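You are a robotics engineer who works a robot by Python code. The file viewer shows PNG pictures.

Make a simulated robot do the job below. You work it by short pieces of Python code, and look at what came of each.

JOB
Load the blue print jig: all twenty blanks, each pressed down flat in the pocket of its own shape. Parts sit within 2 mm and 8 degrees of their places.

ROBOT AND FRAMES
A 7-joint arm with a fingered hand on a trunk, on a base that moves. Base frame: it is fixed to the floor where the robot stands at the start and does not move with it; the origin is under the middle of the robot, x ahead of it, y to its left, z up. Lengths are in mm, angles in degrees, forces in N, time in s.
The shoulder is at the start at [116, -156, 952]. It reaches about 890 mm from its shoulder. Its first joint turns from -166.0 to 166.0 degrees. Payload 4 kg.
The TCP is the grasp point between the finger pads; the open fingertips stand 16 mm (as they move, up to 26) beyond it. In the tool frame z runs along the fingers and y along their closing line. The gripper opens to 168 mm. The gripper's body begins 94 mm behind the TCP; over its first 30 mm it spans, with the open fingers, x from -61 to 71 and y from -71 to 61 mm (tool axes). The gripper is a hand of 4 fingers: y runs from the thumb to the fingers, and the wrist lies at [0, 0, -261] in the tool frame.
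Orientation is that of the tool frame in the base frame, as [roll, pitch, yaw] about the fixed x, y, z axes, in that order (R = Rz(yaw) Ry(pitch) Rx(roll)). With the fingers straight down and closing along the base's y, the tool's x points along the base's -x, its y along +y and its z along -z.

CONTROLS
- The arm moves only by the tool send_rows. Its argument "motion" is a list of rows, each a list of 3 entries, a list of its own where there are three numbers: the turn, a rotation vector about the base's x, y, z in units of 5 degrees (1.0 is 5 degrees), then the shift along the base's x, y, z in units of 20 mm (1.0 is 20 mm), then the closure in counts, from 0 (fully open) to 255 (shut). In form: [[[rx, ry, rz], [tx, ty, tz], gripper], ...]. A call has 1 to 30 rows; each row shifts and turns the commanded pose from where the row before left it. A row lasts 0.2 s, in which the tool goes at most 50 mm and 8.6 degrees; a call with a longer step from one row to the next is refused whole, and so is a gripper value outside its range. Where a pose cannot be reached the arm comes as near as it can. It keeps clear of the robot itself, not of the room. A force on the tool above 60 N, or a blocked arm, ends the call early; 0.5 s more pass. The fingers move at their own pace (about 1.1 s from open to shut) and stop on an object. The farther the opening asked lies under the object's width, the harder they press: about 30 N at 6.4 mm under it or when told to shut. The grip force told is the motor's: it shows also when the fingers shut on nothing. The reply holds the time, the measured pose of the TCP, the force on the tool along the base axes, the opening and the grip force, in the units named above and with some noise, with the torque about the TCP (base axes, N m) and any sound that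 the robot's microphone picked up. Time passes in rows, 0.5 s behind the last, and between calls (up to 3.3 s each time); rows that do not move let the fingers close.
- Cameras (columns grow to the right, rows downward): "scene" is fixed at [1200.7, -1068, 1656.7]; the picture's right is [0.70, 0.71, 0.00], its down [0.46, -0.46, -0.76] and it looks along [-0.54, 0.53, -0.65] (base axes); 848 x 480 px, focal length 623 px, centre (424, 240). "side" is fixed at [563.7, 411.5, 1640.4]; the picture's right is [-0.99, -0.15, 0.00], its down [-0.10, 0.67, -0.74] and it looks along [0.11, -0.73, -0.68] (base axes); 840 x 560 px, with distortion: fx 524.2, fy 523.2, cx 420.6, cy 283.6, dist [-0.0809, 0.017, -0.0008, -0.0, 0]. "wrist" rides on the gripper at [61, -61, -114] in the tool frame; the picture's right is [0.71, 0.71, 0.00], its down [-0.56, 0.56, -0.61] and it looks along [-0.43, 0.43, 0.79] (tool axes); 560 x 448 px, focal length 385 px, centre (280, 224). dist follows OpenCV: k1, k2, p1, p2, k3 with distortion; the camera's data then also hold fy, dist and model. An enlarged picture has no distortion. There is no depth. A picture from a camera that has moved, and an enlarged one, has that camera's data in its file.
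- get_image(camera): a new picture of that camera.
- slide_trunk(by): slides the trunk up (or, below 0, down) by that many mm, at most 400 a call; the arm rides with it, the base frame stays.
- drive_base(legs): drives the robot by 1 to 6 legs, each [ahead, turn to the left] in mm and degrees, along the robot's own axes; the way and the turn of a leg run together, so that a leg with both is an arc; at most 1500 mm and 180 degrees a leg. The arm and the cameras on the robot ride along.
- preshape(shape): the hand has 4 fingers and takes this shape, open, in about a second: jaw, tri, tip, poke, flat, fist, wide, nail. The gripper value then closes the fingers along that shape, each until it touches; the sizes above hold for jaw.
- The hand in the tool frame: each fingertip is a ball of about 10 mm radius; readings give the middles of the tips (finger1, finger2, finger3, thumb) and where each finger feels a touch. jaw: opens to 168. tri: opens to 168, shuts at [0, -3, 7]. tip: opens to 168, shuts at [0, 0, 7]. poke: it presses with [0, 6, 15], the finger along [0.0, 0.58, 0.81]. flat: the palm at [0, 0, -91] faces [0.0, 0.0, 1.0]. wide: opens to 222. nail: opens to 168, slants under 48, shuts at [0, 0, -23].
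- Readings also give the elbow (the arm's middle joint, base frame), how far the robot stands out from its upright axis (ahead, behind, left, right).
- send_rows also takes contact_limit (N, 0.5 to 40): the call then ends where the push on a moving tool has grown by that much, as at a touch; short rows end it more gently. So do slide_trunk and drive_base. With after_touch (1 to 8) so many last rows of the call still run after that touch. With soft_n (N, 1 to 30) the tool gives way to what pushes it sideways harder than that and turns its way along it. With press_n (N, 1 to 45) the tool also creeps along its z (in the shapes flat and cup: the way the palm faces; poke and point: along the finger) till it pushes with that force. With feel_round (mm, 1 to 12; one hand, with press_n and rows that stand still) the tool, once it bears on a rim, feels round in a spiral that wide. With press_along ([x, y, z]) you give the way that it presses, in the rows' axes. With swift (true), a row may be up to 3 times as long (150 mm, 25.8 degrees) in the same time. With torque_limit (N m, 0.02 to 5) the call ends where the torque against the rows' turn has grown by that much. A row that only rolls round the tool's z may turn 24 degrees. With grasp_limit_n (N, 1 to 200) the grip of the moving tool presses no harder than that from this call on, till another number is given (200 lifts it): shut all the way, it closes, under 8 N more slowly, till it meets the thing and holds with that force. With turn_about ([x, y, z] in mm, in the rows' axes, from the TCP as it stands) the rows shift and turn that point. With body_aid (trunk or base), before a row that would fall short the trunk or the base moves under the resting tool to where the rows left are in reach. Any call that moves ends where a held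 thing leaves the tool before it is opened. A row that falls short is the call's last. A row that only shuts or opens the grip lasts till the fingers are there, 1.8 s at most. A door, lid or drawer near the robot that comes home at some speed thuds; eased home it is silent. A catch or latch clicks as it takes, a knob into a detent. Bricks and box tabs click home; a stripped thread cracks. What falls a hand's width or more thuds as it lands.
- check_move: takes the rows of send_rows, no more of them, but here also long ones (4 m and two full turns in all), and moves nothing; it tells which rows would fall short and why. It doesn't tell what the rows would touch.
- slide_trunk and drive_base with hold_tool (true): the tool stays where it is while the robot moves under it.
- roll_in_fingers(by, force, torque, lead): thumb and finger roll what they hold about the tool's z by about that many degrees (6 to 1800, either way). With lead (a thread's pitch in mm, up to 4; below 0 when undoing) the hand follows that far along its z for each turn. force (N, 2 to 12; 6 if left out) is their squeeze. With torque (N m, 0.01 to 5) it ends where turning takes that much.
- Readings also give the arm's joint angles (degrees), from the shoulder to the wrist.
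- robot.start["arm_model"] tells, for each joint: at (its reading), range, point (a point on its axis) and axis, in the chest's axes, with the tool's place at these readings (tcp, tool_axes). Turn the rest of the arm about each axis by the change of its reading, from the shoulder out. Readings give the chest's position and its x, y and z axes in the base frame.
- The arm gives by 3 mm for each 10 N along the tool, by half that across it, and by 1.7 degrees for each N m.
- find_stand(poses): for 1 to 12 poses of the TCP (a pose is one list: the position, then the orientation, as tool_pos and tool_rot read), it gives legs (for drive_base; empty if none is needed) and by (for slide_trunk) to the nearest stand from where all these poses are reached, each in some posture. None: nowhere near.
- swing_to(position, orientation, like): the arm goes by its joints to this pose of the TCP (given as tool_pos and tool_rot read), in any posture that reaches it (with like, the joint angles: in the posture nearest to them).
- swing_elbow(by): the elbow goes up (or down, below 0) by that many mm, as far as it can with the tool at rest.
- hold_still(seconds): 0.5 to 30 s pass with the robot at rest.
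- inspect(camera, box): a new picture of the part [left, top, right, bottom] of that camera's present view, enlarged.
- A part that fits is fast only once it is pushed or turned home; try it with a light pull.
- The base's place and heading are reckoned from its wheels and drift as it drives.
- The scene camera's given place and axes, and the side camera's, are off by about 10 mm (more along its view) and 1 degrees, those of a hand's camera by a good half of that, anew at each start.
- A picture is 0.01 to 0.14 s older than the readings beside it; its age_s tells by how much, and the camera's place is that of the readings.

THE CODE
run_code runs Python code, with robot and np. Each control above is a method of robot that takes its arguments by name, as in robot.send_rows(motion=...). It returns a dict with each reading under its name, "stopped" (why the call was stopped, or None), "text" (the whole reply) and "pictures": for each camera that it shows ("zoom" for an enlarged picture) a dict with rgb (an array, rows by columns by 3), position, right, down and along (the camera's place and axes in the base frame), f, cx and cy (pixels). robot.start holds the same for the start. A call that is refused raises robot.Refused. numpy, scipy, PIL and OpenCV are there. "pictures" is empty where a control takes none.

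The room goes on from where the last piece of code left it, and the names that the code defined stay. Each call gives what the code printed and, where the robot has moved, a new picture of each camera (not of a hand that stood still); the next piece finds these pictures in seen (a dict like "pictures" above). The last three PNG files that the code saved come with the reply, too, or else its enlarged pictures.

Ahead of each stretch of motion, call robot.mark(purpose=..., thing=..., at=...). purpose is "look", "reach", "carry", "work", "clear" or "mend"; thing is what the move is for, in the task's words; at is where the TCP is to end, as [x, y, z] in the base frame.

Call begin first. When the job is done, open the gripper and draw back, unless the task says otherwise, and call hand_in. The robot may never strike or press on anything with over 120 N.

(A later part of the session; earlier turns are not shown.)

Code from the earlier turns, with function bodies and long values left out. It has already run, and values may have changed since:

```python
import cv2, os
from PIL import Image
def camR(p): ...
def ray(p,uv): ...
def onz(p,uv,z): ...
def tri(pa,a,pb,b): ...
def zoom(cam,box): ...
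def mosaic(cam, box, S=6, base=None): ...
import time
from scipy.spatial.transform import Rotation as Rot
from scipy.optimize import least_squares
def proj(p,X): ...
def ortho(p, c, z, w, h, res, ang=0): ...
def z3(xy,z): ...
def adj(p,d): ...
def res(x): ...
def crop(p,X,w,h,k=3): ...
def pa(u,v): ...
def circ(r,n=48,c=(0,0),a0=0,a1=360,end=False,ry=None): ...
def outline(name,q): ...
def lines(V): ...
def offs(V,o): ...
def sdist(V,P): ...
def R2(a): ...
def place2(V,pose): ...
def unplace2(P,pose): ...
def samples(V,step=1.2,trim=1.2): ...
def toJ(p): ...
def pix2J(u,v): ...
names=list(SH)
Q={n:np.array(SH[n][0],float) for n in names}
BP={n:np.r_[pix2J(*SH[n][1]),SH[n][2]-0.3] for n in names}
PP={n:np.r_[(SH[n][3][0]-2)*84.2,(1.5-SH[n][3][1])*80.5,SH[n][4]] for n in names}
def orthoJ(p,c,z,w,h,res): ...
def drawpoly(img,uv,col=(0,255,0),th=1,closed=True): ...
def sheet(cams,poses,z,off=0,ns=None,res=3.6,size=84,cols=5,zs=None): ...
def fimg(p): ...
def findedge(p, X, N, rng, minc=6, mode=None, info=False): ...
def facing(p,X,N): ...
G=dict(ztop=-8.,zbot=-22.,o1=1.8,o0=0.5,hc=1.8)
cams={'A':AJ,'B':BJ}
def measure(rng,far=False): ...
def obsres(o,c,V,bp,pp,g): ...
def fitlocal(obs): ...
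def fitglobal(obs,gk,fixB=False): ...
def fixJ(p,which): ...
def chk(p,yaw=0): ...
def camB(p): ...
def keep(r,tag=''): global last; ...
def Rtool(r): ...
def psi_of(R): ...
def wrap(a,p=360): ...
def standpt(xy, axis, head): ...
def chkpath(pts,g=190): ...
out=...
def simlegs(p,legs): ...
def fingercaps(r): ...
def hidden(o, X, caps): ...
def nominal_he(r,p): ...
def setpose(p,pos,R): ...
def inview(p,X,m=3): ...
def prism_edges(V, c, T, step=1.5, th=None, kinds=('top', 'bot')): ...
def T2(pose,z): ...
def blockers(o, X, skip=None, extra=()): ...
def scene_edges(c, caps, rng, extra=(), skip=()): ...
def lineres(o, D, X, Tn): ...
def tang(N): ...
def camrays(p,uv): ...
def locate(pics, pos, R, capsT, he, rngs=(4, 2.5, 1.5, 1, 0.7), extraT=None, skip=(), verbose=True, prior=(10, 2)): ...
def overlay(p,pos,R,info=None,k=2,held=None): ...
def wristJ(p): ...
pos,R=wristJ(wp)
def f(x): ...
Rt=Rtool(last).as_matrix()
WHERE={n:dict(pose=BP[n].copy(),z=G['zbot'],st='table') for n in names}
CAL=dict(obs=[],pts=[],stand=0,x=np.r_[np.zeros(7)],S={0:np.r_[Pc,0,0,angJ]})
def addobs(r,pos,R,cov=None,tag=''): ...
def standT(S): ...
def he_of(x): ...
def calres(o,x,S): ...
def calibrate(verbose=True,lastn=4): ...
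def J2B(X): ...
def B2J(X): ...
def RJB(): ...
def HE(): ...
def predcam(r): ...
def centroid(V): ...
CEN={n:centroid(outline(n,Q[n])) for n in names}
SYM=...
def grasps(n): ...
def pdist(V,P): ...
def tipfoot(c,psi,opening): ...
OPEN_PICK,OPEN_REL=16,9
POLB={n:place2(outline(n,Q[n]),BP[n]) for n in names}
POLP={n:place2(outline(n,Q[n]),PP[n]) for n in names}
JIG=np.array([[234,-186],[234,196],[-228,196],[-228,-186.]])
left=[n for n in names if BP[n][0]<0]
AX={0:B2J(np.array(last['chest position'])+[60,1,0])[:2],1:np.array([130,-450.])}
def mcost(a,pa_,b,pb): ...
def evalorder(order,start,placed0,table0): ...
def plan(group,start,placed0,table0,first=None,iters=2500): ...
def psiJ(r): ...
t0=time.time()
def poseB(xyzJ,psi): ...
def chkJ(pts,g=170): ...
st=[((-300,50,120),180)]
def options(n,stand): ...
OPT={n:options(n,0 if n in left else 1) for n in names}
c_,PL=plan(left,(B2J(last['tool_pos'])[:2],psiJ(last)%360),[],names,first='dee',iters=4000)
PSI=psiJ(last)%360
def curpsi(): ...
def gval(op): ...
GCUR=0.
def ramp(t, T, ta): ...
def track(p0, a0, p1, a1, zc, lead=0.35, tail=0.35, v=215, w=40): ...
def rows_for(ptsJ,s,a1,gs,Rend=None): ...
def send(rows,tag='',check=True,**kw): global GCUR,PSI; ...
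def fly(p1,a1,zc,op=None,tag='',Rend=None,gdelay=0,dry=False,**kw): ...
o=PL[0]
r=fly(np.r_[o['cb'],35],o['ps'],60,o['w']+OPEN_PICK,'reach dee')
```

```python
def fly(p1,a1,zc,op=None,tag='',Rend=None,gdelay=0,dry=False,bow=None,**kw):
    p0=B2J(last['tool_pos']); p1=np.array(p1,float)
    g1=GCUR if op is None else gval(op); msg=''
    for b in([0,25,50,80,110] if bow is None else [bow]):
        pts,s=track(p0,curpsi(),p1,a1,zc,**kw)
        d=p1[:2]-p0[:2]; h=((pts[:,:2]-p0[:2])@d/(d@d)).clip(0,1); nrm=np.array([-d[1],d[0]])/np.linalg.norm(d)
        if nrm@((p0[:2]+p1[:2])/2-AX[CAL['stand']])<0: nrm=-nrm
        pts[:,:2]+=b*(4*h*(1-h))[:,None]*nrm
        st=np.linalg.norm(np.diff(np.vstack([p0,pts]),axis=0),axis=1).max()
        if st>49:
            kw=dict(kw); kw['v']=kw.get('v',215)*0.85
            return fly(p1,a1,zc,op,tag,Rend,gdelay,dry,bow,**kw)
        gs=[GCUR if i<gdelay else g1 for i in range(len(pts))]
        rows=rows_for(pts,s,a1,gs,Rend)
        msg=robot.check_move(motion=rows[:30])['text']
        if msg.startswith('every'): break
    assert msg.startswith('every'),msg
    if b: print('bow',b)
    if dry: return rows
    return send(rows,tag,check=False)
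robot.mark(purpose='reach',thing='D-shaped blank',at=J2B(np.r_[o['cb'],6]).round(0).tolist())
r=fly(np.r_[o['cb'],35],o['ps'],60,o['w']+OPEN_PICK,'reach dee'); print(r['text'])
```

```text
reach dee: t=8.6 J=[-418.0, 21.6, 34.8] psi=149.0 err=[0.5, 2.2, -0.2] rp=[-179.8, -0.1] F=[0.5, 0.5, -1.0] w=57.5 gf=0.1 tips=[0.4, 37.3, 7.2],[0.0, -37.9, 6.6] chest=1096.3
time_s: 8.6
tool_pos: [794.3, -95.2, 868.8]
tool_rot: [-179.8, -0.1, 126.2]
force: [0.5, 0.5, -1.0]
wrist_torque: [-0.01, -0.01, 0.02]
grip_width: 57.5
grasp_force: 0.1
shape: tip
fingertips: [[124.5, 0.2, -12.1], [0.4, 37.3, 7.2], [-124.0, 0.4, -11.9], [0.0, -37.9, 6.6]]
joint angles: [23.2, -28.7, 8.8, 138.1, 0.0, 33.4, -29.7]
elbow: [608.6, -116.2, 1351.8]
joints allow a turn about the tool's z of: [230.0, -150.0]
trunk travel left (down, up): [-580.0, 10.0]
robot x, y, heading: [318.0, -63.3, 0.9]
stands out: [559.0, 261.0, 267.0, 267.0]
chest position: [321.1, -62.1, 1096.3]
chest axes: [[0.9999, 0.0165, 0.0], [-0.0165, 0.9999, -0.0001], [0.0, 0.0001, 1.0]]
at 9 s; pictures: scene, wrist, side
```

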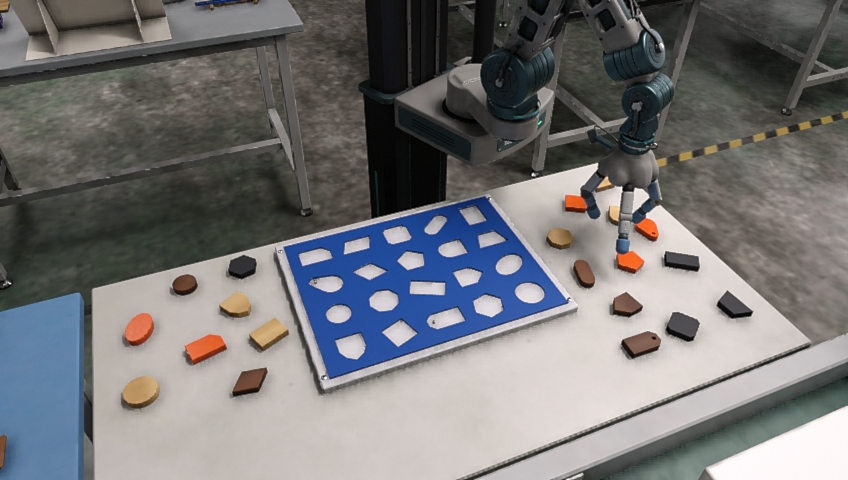

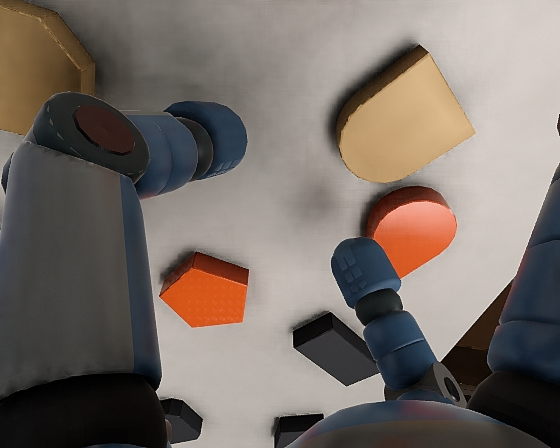

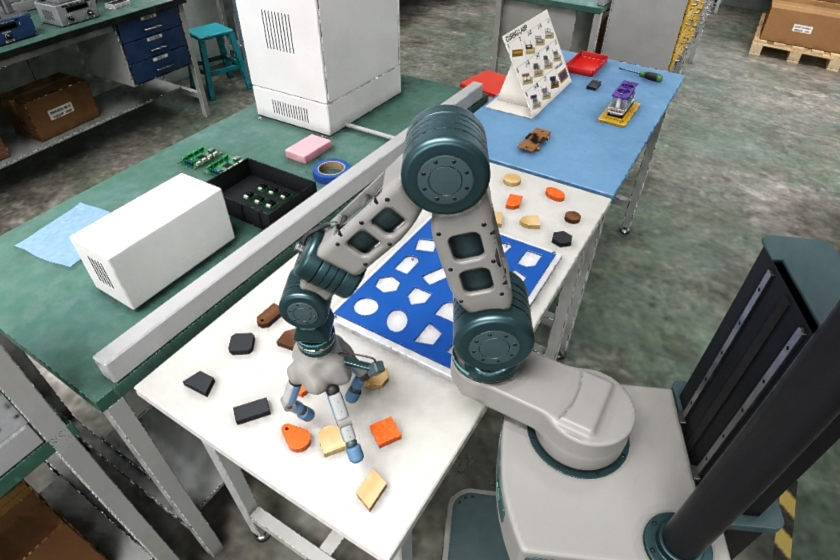

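```python
def wristfix(boxes=None,rngs=(4,2.5,1.5,1,0.7),extraT=None,skip=(),tag='',add=True,full=None):
    full=dict(full or (last['pictures'].get('wrist') or robot.get_image(camera='wrist')['pictures']['wrist']))
    pos,R=predcam(last); caps=fingercaps(last)
    pos,R,info=locate([full],pos,R,caps,HE(),rngs,extraT,skip,verbose=False)
    pics=[full]
    if boxes:
        pics=[zoom('wrist',b) for b in boxes]
        pos,R,info=locate(pics,pos,R,caps,HE(),(1,0.6,0.5),extraT,skip,verbose=False)
    rr=info['rr']; sd=np.sqrt(np.diag(info['cov']))
    pp,Rp=predcam(last)
    print(f"  wrist fix n={len(rr)} mad={1.48*np.median(np.abs(rr)):.2f} inl={(np.abs(rr)<0.3).mean():.2f} sd={np.round(sd,2).tolist()} vs pred {np.round(pos-pp,2).tolist()} {np.round(np.degrees(Rot.from_matrix(R.T@Rp).as_rotvec()),2).tolist()}")
    if add: addobs(last,pos,R,info['cov'],tag)
    return pos,R,info,pics,full
def toolJ(pos,R):
    hp,hR=HE(); Rt=R.T@hR; return Rt,pos-Rt@hp
def zoomat(cam,XJ,mm):
    c=cams['A' if cam=='scene' else 'B']; p=fixJ(robot.start['pictures'][cam],cam)
    u,v=proj(p,np.array(XJ,float)); d=(np.array(XJ)-p['position'])@camR(p)[2]; h=max(mm*p['f']/d/2,p['rgb'].shape[0]/12); w=h*p['rgb'].shape[1]/p['rgb'].shape[0]
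    return fixJ(zoom(cam,[u-w,v-h,u+w,v+h]),cam)
print(nominal_he(last,last['pictures']['wrist'])[0])
pos,R,info,pics,full=wristfix([[280,20,560,244],[130,220,410,444],[0,0,280,224]],rngs=(8,5,3,2,1),tag='dee hover')
calibrate()
Image.fromarray(overlay(full,pos,R,None,2)).save('s1.png')
Rt,tt=toolJ(pos,R); out=[]
for cam in('scene','side'):
    z=zoomat(cam,tt+[0,0,-10],140); im=z['rgb'].copy()
    for t in last['fingertips']:
        X=Rt@np.array(t)+tt; u=proj(z,X); rad=10*z['f']/((X-z['position'])@camR(z)[2]); drawpoly(im,circ(rad,40,u-.5))
    out.append(im[:,:840])
Image.fromarray(np.vstack(out)).save('s2.png'); print(tt)
```

```text
Traceback (most recent call last):
  File "code30", line 21, in <module>
    print(nominal_he(last,last['pictures']['wrist'])[0])
                          ~~~~~~~~~~~~~~~~^^^^^^^^^
KeyError: 'wrist'
at 9 s; pictures: none, as the robot has not moved
```

```python
for i in range(2):
    g=robot.get_image(camera='wrist'); print(g.keys(),g['text'][:100]); print(nominal_he(last,g['pictures']['wrist'])[0],g['pictures']['wrist']['position'])
print(nominal_he(last,seen['wrist'])[0])
pos,R,info,pics,full=wristfix([[280,20,560,244],[130,220,410,444],[0,0,280,224]],rngs=(8,5,3,2,1),tag='dee hover')
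calibrate()
Image.fromarray(overlay(full,pos,R,None,2)).save('s1.png')
Rt,tt=toolJ(pos,R); out=[]
for cam in('scene','side'):
    z=zoomat(cam,tt+[0,0,-10],140); im=z['rgb'].copy()
    for t in last['fingertips']:
        X=Rt@np.array(t)+tt; u=proj(z,X); rad=10*z['f']/((X-z['position'])@camR(z)[2]); drawpoly(im,circ(rad,40,u-.5))
    out.append(im[:,:840])
Image.fromarray(np.vstack(out)).save('s2.png'); print(tt)
```

```text
dict_keys(['stopped', 'text', 'taken', 'pictures']) taken
[  61.90193896  -60.32165831 -113.38226268] [709.5 -80.8 982.5]
dict_keys(['stopped', 'text', 'taken', 'pictures']) taken
[  61.90193896  -60.32165831 -113.38226268] [709.5 -80.8 982.5]
[  61.90176443  -60.32130925 -113.28226344]
  wrist fix n=200 mad=0.05 inl=0.98 sd=[0.61, 0.34, 0.45, 0.12, 0.14, 0.08] vs pred [-0.61, -1.11, -1.83] [-0.03, -0.01, -0.16]
he [-1.75 -3.21  2.01  0.28  0.01  0.21 -3.6 ] sd [0.87 1.13 1.7  0.08 0.08 0.19 1.74]
S [ 6.1273e+02 -4.7177e+02  8.3499e+02  3.0000e-02  6.0000e-02 -1.1298e+02] sd [0.8  0.95 1.78 0.07 0.06 0.18]
   stand [0.02 0.07 0.3 ] [-0.   -0.04  0.08]
   dee hover [-0.07 -0.04 -0.31] [ 0.03  0.02 -0.08]
[-418.95898015   19.91184774   33.54948864]
at 9 s; pictures: s1.png, s2.png
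```

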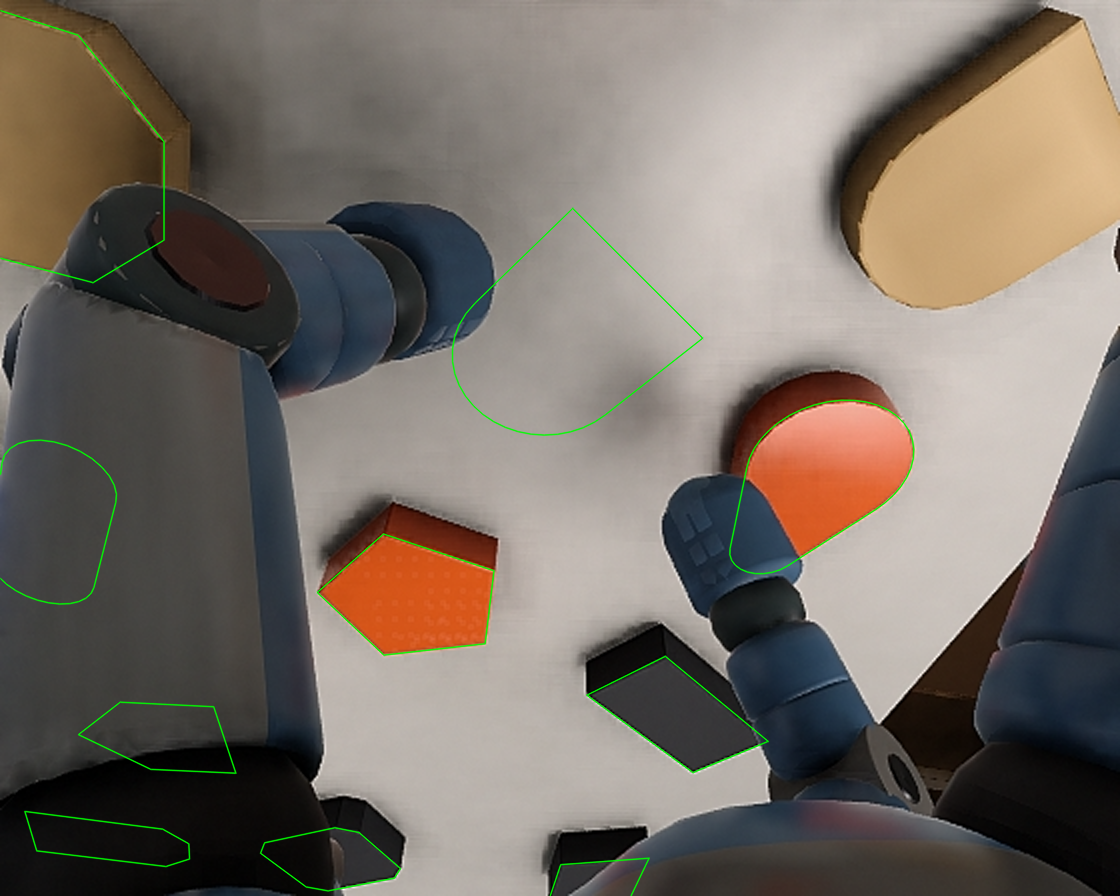

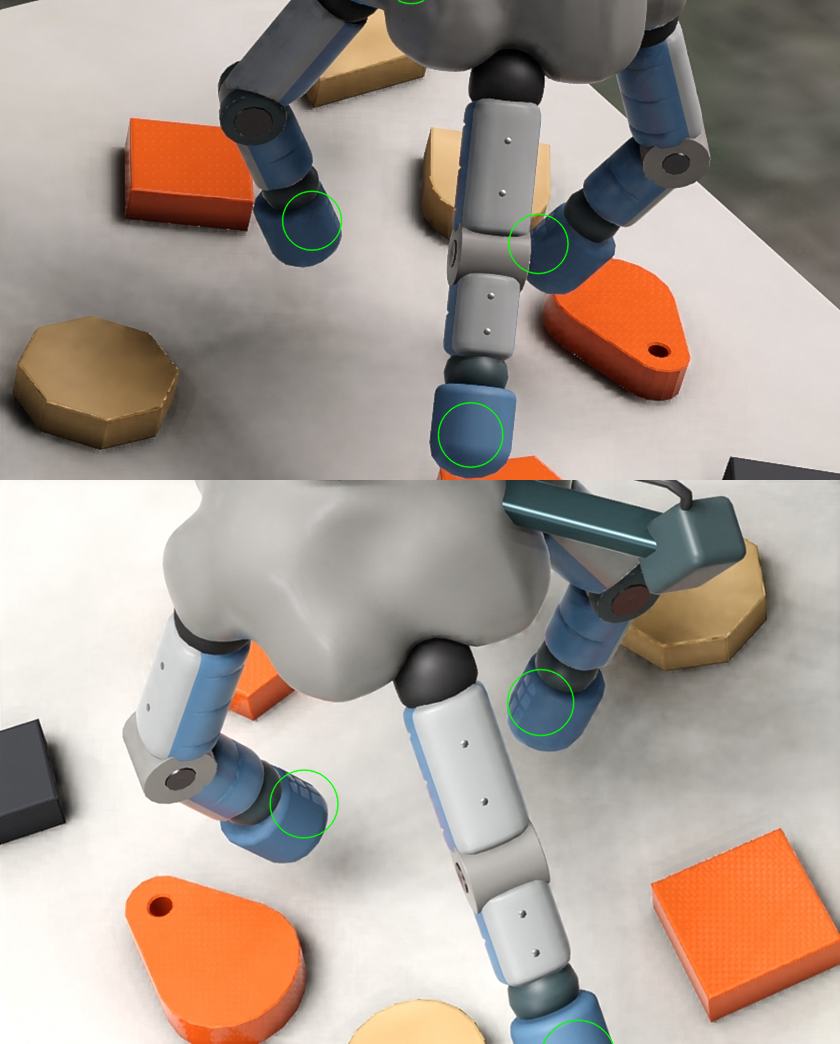

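```python
ims=[]
for i in range(2):
    a=zoomat('side',[-420,-40,-10],260); ims.append(a)
b=zoomat('scene',[-420,-40,-10],200)
oo=[]
for c in ims+[b]:
    im,bk,fw=orthoJ(c,[-420,-30],G['ztop'],260,260,2); im=im.copy()
    for n in names: drawpoly(im,fw(POLB[n]))
    oo.append(im)
Image.fromarray(np.hstack(oo)).save('s1.png'); print([c.get('age_s') for c in ims])
```

```text
[0.052, 0.052]
at 9 s; pictures: s1.png
```

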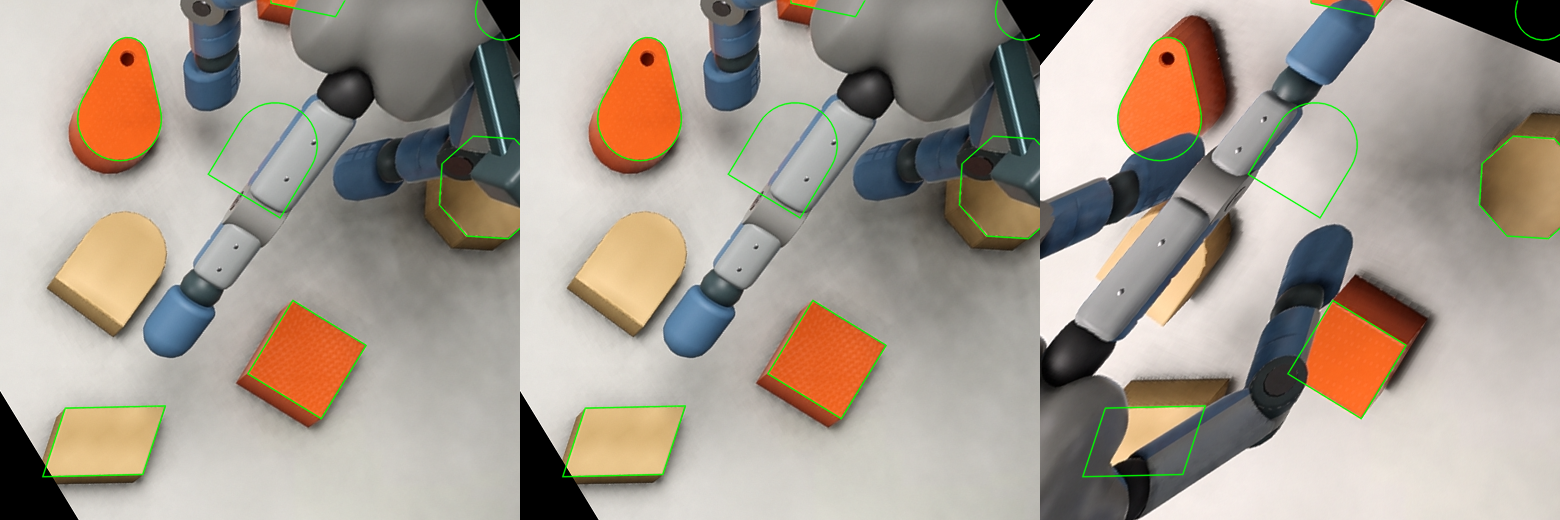

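```python
def fit_flat(n,pics,pose,z,caps=None,rngs=(4,2.5,1.5,0.8),free_z=False,kinds=('top','bot')):
    V=outline(n,Q[n]); x=np.r_[pose,z]
    for rng in rngs:
        R_,t_=T2(x[:3],x[3]); E=[]
        for c in pics:
            for kind,X,N in prism_edges(V,c,(R_,t_),1.0,kinds=kinds):
                Xw,Nw=X@R_.T+t_,N@R_.T; m=inview(c,Xw,6)&~blockers(c['position'],Xw,n)
                if caps: m&=~hidden(np.array(c['position']),Xw,caps)
                if m.sum()<2: continue
                uv,ok,st=findedge(c,Xw[m],Nw[m],rng,8)
                if ok.any(): E.append((np.array(c['position']),ray(c,uv[ok]),X[m][ok],tang(N[m][ok])))
        x0=x.copy()
        def f(y):
            R_,t_=T2(y[:3],y[3]); return np.concatenate([lineres(o_,D,X@R_.T+t_,T@R_.T) for o_,D,X,T in E]+[(y-x0)*[.03,.03,.03,.03 if free_z else 30]])
        x=least_squares(f,x,loss='cauchy',f_scale=max(0.12,rng/6)).x
    rr=f(x)[:-4]; return x,len(rr),round(float(1.48*np.median(np.abs(rr))),2),round(float((np.abs(rr)<.3).mean()),2)
def capsJ(Rt,tt): return [(Rt@a+tt,Rt@b+tt,rad) for a,b,rad in fingercaps(last)]
dz=zoomat('side',[-491,-31,-10],100)
res_=fit_flat('dee',[dz,b,setpose(full,pos,R)],[-492,-30,53],G['zbot'],capsJ(Rt,tt)); print(res_)
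BP['dee']=res_[0][:3]; WHERE['dee']['pose']=BP['dee'].copy(); POLB['dee']=place2(outline('dee',Q['dee']),BP['dee'])
tipJ=[Rt@np.array(t)+tt for t in last['fingertips']]
FV={}
for k in(1,3):
    FV[k]=[zoomat('scene',tipJ[k],60),zoomat('side',tipJ[k],60)]
    u=proj(setpose(full,pos,R),tipJ[k]); FV[k].append(setpose(zoom('wrist',[u[0]-87,u[1]-70,u[0]+88,u[1]+70]),pos,R))
def tile(c,X,mm=50,px=400):
    u=proj(c,X); s_=c['f']/((X-c['position'])@camR(c)[2]); k=px/(mm*s_)
    M=np.array([[k,0,px/2-k*(u[0]-.5)],[0,k,px/2-k*(u[1]-.5)]])
    q=dict(c); q.pop('_f',None); q['rgb']=cv2.warpAffine(c['rgb'],M,(px,px),flags=cv2.INTER_CUBIC); q['f']=c['f']*k; q['cx']=k*(c['cx']-.5)+M[0,2]+.5; q['cy']=k*(c['cy']-.5)+M[1,2]+.5; return q
FT={k:[tile(c,tipJ[k]+[0,0,-3]) for c in FV[k]] for k in FV}
Image.fromarray(np.vstack([np.hstack([c['rgb'] for c in FT[k]]) for k in FT])).save('s1.png')
```

```text
(array([-490.32386081,  -30.28001756,   53.62391671,  -20.73435099]), 184, 0.11, 0.97)
at 9 s; pictures: s1.png
```

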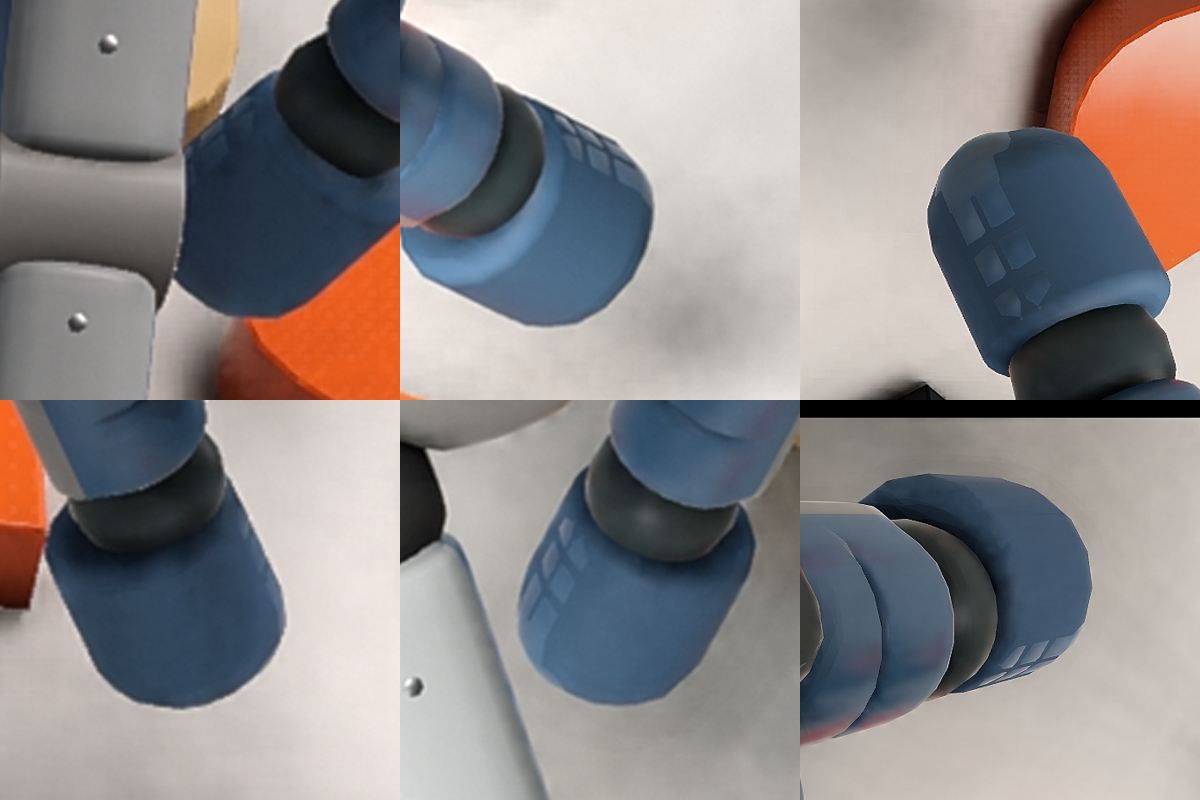

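```python
SP={1:[[(185,150),(230,108),(176,275),(205,302),(245,318),(300,308),(350,268),(395,230)],[(130,95),(190,125),(230,153),(250,185),(253,222),(237,275),(215,303),(180,322),(130,326),(80,311),(30,282)],[(185,362),(150,290),(130,240),(128,205),(140,172),(175,140),(235,127),(280,136),(305,165),(340,225),(368,280)]],
3:[[(48,155),(70,210),(95,265),(130,297),(182,309),(235,295),(272,262),(286,220),(272,170),(232,90)],[(185,68),(150,125),(123,178),(119,220),(138,265),(175,297),(220,305),(275,288),(305,258),(335,205),(354,160)],[(130,73),(190,77),(240,95),(275,130),(291,175),(283,220),(255,258),(215,280),(165,292)]]}
def sdf(Pt,x,sg):
    c=x[:3]; t=np.radians(x[3]); ax=np.array([0,-sg*np.sin(t),np.cos(t)]); d=Pt-c; h=d@ax; rad=np.linalg.norm(d-h[...,None]*ax,axis=-1)
    a,rho=x[4],x[5]; q1=rad-(a-rho); q2=np.maximum(h+rho,-h-24)
    return np.minimum(np.maximum(q1,q2),0)+np.hypot(np.maximum(q1,0),np.maximum(q2,0))-rho
for k,sg in((1,1),(3,-1)):
    O=[];D=[]
    for c,p in zip(FT[k],SP[k]):
        d=ray(c,np.array(p)+.5)@Rt; o_=(c['position']-tt)@Rt; D.append(d); O.append(np.tile(o_,(len(d),1)))
    O=np.vstack(O);D=np.vstack(D); t0_=((np.array(last['fingertips'][k])-O)*D).sum(1)
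    Pt=O[:,None]+D[:,None]*(t0_[:,None]+np.linspace(-30,30,301))[...,None]
    s=least_squares(lambda x: sdf(Pt,x,sg).min(1),np.r_[0,sg*34,18,30,12,8.]); x=s.x; t=np.radians(x[3]); a,rho=x[4:6]
    cy,cz=sg*x[1],x[2]; my,mz=cy+rho*np.sin(t),cz-rho*np.cos(t)
    inner=(my-(a-rho)*np.cos(t)-rho,mz-(a-rho)*np.sin(t)); low=(my+(a-rho)*np.cos(t),mz+(a-rho)*np.sin(t)+rho)
    print(k,np.round(x,1),'rms',np.round(np.sqrt((s.fun**2).mean()),2),'innermost (y,z)',np.round(inner,1),'lowest (y,z)',np.round(low,1))
```

```text
1 [-0.4 38.9 20.8 29.4 12.3  8.4] rms 0.26 innermost (y,z) [31.1 11.5] lowest (y,z) [46.4 23.8]
3 [  0.3 -33.6  22.4  30.6  12.4  12.4] rms 0.25 innermost (y,z) [27.5 11.8] lowest (y,z) [39.9 24.1]
at 9 s; pictures: none, as the robot has not moved
```

```python
HEPRI=np.r_[CAL['x'][0]+0.25,CAL['x'][1]-2.1]
def calibrate(verbose=True,lastn=4):
    ks=sorted(CAL['S']); x0=np.r_[CAL['x'],np.concatenate([CAL['S'][k] for k in ks])]
    def f(x):
        out=[(x[:2]-HEPRI)/0.5,[(x[2]-2)/0.1],x[3:6]/0.6,[x[6]/4]]
        S={k:x[7+6*i:13+6*i] for i,k in enumerate(ks)}
        for k in ks: out+=[S[k][3:5]/0.1,(S[k]-CAL['S'][k])*1e-3]
        for o in CAL['obs']:
            a,b=calres(o,x,S[o['stand']]); w=o.get('w',1); out+=[a/0.6*w,b/0.15*w]
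        return np.concatenate(out)
    s=least_squares(f,x0,loss='soft_l1',f_scale=2); x=s.x; sd=np.sqrt(np.diag(np.linalg.inv(s.jac.T@s.jac)))
    CAL['x']=x[:7]
    for i,k in enumerate(ks): CAL['S'][k]=x[7+6*i:13+6*i]
    if verbose:
        print('  he',np.round(x[:7],2).tolist(),'S',np.round(x[-6:],2).tolist())
        for o in CAL['obs'][-lastn:]:
            a,b=calres(o,CAL['x'],CAL['S'][o['stand']]); print('    ',o['tag'],np.round(a,2),np.round(b,2))
calibrate()
def tipfoot(c,psi,opening):
    u=np.array([np.cos(np.radians(psi)),np.sin(np.radians(psi))]); v=np.array([-u[1],u[0]])
    pin=np.array([c+s_*u*(opening/2+d) for s_ in(-1,1) for d in(12,18)])
    spl=np.array([c+s_*v*d for s_ in(-1,1) for d in(112,126)])
    return pin,spl
def options(n,stand):
    out=[]; lo,hi=(-158,190) if n in('house','tag') else(-120,165)
    for g,c,w in grasps(n):
        cb=place2(c,BP[n])
        for k in range(360//SYM[n]):
            d=wrap(PP[n][2]-BP[n][2]+k*SYM[n])
            for d in([d] if abs(d)<150 else [d,d-360*np.sign(d)]):
                if SYM[n]<180 and abs(d)>max(SYM[n],46): continue
                if SYM[n]==180 and abs(d)>120: continue
                pp=np.r_[PP[n][:2],BP[n][2]+d]; cp=place2(c,pp)
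                ab=np.degrees(np.arctan2(*(cb-AX[stand])[::-1])); ap=np.degrees(np.arctan2(*(cp-AX[stand])[::-1]))
                for m in range(-3,4):
                    ps=BP[n][2]+g+180*m
                    if not(lo<ps-ab<hi and lo<ps+d-ap<hi): continue
                    pin,spl=tipfoot(cb,ps,w+OPEN_PICK); pin2,_=tipfoot(cp,ps+d,w+OPEN_REL)
                    cj=pdist(JIG,pin).min()-12.3; cs=pdist(JIG,spl).min()-12.3
                    if cj<3 or cs<2: continue
                    bad_table=[o for o in names if o!=n and pdist(POLB[o],pin).min()-12.3<2]
                    bad_jig=[o for o in names if o!=n and pdist(POLP[o],pin2).min()-12.3<0.5]
                    out.append(dict(n=n,g=g,c=c,w=w,d=d,ps=ps,cb=cb,cp=cp,pp=pp,bt=set(bad_table),bj=set(bad_jig)))
    return out
OPEN_PICK,OPEN_REL=13,7
OPT={n:options(n,0 if n in left else 1) for n in names}
for n in names: print(n,len(OPT[n]),[(round(o['ps']),round(o['d']),*o['bt'],*['J:'+k for k in o['bj']]) for o in OPT[n]][:5])
```

```text
he [-1.54, -5.3, 2.0, 0.28, 0.01, -0.08, -3.2] S [612.93, -473.52, 834.93, 0.02, 0.06, -112.68]
     stand [0.02 0.07 0.38] [-0.01 -0.03  0.09]
     dee hover [-0.02 -0.07 -0.38] [ 0.02  0.03 -0.08]
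disc 105 [(0, 0, 'J:hexagon'), (180, 0, 'J:hexagon'), (0, 15), (180, 15), (0, 30)]
hexagon 2 [(163, 2, 'J:tag'), (163, -58)]
tag 2 [(89, -179), (269, -179)]
square 5 [(59, -39), (239, -39), (59, 51), (149, -39), (149, 51)]
shield 2 [(31, -31), (211, -31)]
ellipse 1 [(157, -38)]
house 2 [(100, -190), (280, -190)]
bar 1 [(54, 11)]
octagon 4 [(-4, -9, 'J:bar'), (176, -9, 'J:bar'), (-4, 36), (176, 36)]
coin 117 [(0, 0), (180, 0), (0, 15), (180, 15), (0, 30)]
trapezoid 1 [(185, -95)]
dee 1 [(144, -54)]
pentagon 12 [(6, -24), (186, -24), (6, 48), (42, -24, 'J:rhombus'), (222, -24, 'J:rhombus')]
rhombus 1 [(148, -44)]
drop 1 [(172, -112)]
rect 0 []
stadium 2 [(-15, -35), (165, -35)]
chamsq 5 [(36, -36), (216, -36), (36, 54, 'J:pentagon'), (126, -36, 'J:pentagon'), (126, 54)]
para 1 [(91, -1)]
cutrect 1 [(103, -13)]
at 9 s; pictures: none, as the robot has not moved
```

```python
o=OPT['dee'][0]
robot.mark(purpose='reach',thing='D-shaped blank',at=J2B(np.r_[o['cb'],4]).round(0).tolist())
r=fly(np.r_[o['cb'],26],o['ps'],30,o['w']+OPEN_PICK,'reach dee',tail=0.1)
print(r['text'])
pos,R,info,pics,full=wristfix([[140,60,420,284],[130,220,410,444],[280,0,560,224]],tag='dee hover2')
print(nominal_he(last,full)[0])
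calibrate()
Rt,tt=toolJ(pos,R); print(tt,o['cb'],psi_of(Rot.from_matrix(Rt)),o['ps'],Rt[:,2])
Image.fromarray(overlay(full,pos,R,None,1.5)).save('s1.png')
```

```text
reach dee: t=10.6 J=[-488.4, -33.0, 26.6] psi=143.3 err=[-2.2, -2.5, 0.6] rp=[179.9, 0.2] F=[-0.1, -0.1, -0.6] w=53.5 gf=0.1 tips=[-0.3, 36.3, 7.7],[0.6, -37.2, 6.1] chest=1096.5
time_s: 10.6
tool_pos: [770.3, -11.7, 861.9]
tool_rot: [179.9, 0.2, 120.6]
force: [-0.1, -0.1, -0.6]
wrist_torque: [0.01, -0.02, -0.05]
grip_width: 53.5
grasp_force: 0.1
shape: tip
fingertips: [[124.1, -0.1, -13.5], [-0.3, 36.3, 7.7], [-123.4, -0.6, -12.7], [0.6, -37.2, 6.1]]
joint angles: [16.9, -38.6, 8.0, 141.3, 0.1, 30.5, -8.0]
elbow: [606.2, -77.1, 1355.8]
joints allow a turn about the tool's z of: [200.0, -170.0]
trunk travel left (down, up): [-580.0, 10.0]
robot x, y, heading: [317.9, -63.3, 0.9]
stands out: [528.0, 261.0, 267.0, 267.0]
chest position: [321.0, -62.2, 1096.5]
chest axes: [[0.9999, 0.0165, 0.0], [-0.0165, 0.9999, 0.0001], [0.0, -0.0001, 1.0]]
  wrist fix n=393 mad=0.06 inl=1.00 sd=[0.65, 0.12, 0.43, 0.07, 0.22, 0.05] vs pred [-0.96, 0.93, -0.44] [-0.0, 0.12, 0.13]
[  60.91423644  -59.85763232 -113.01796163]
  he [-1.5, -5.39, 2.0, 0.27, 0.04, -0.21, -4.47] S [612.85, -473.42, 835.41, 0.01, 0.04, -112.59]
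     stand [0.14 0.01 0.36] [-0.03 -0.05  0.04]
     dee hover [-0.72 -0.43 -0.17] [-0.02  0.04 -0.12]
     dee hover2 [ 0.52  0.42 -0.18] [ 0.07 -0.03  0.09]
[-489.49947242  -32.18687887   26.55343102] [-491.53734109  -31.92738142] 143.28110005162785 143.62391670618916 [ 1.16583040e-04  3.75473705e-03 -9.99992944e-01]
at 11 s; pictures: scene, wrist, side, s1.png
```

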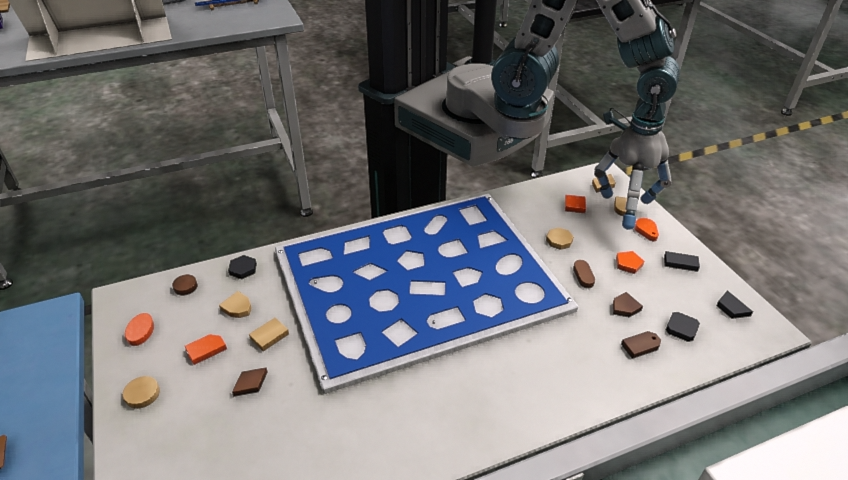

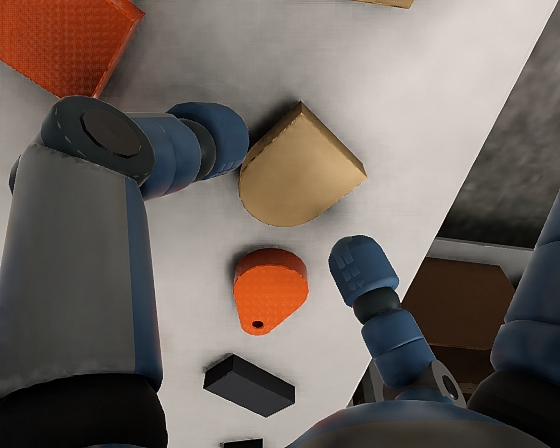

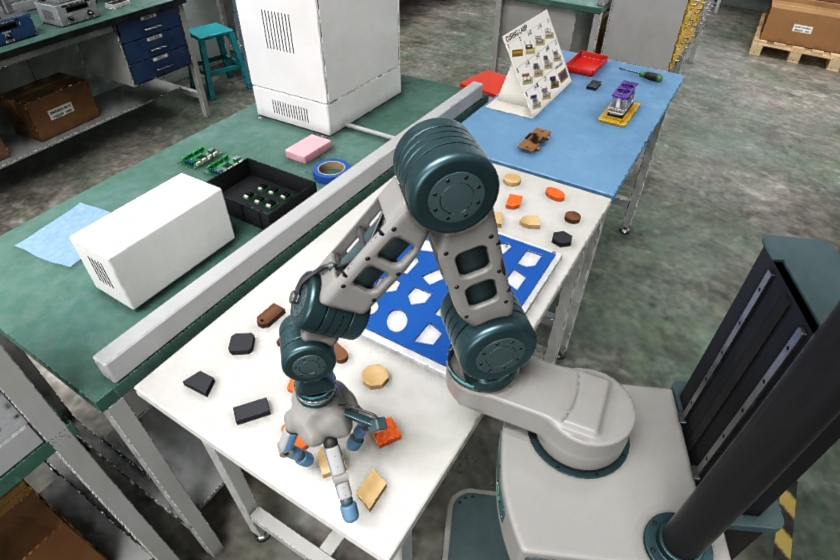

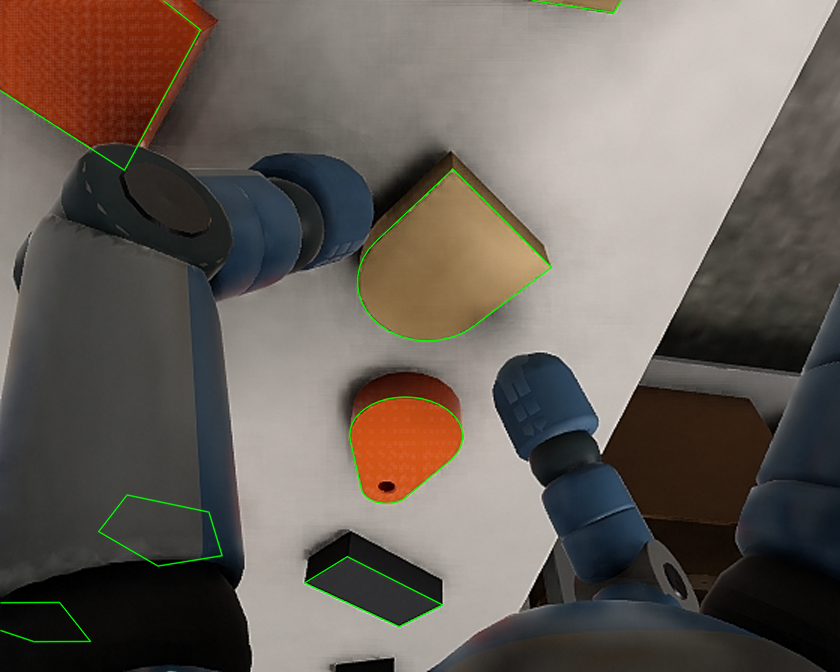

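```python
def rel(steps,g=None,rot=None):
    # steps: shifts in the jig frame; rot: rotation vector (degrees, jig frame) spread by weights
    rows=[]
    for i,s_ in enumerate(steps):
        rv=np.zeros(3) if rot is None else RJB()@np.array(rot[0])*(rot[1][i] if i<len(rot[1]) else 0)
        gi=GCUR if g is None else(g[i] if np.ndim(g) else g)
        rows.append([(rv/5).round(5).tolist(),(RJB()@np.array(s_,float)/20).round(5).tolist(),float(round(gi,1))])
    return rows
def rot_to(Rt,psi):
    a=np.radians(psi); y=np.array([np.cos(a),np.sin(a),0]); z=np.array([0,0,-1.]); Rj=np.stack([np.cross(y,z),y,z],1)
    return np.degrees(Rot.from_matrix(Rj@Rt.T).as_rotvec())
d=o['cb']-tt[:2]
steps=[[d[0]/2,d[1]/2,-4],[d[0]/2,d[1]/2,-5],[0,0,-5],[0,0,-4],[0,0,-2]]+[[0,0,-1]]*14
r=send(rel(steps,rot=(rot_to(Rt,o['ps']),[.5,.5])),'touch',contact_limit=2.5); print(r['text'])
pos,R,info,pics,full=wristfix([[140,60,420,284],[130,220,410,444],[280,0,560,224]],tag='dee touch')
Rt,tt=toolJ(pos,R); print(tt,o['cb'],psi_of(Rot.from_matrix(Rt)),o['ps'],Rt[:,2],nominal_he(last,full)[0])
z1=zoomat('scene',tt+[0,0,-10],90); z2=zoomat('side',tt+[0,0,-10],90)
Image.fromarray(np.vstack([z1['rgb'][:,:840],z2['rgb']])).save('s1.png')
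```

```text
touch: t=13.3 J=[-490.9, -30.4, 2.1] psi=143.9 err=[1.3, -0.7, 10.0] rp=[179.9, 0.0] F=[-0.3, -0.3, 0.3] w=56.1 gf=0.1 tips=[-0.3, 36.3, 7.7],[0.2, -37.2, 6.2] chest=1096.7 STOP stopped in row 11: the force on the tool changed by as much as was asked; the commanded pose now lies on the row's line, as far along as the tool got
    ['touch: [-, [2.6, 39.4, 17.9], -, -]']
time_s: 13.3
tool_pos: [772.6, -10.6, 837.9]
tool_rot: [179.9, 0.0, 121.3]
force: [-0.3, -0.3, 0.3]
wrist_torque: [0.02, 0.0, -0.02]
grip_width: 56.1
grasp_force: 0.1
shape: tip
fingertips: [[124.1, -0.1, -13.5], [-0.3, 36.3, 7.7], [-123.4, -0.6, -12.7], [0.2, -37.2, 6.2]]
touch: [-, [2.6, 39.4, 17.9], -, -]
joint angles: [20.0, -43.3, 14.7, 139.6, 0.1, 25.5, -7.1]
elbow: [633.0, -71.5, 1341.4]
joints allow a turn about the tool's z of: [200.0, -170.0]
trunk travel left (down, up): [-581.0, 9.0]
robot x, y, heading: [317.9, -63.3, 0.9]
stands out: [531.0, 261.0, 267.0, 267.0]
chest position: [319.6, -63.3, 1096.7]
chest axes: [[0.9999, 0.0165, 0.0], [-0.0165, 0.9999, 0.0], [0.0, 0.0, 1.0]]
stopped in row 11: the force on the tool changed by as much as was asked; the commanded pose now lies on the row's line, as far along as the tool got
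  wrist fix n=326 mad=0.05 inl=1.00 sd=[1.08, 0.13, 0.35, 0.07, 0.42, 0.08] vs pred [-1.1, -0.08, -0.73] [0.12, -0.08, -0.08]
[-491.60976455  -30.61536821    2.06209538] [-491.53734109  -31.92738142] 143.81120292936703 143.62391670618916 [ 8.36755872e-04  3.00114907e-03 -9.99995146e-01] [  61.98174659  -58.43459763 -113.60216059]
at 13 s; pictures: scene, wrist, side, s1.png
```

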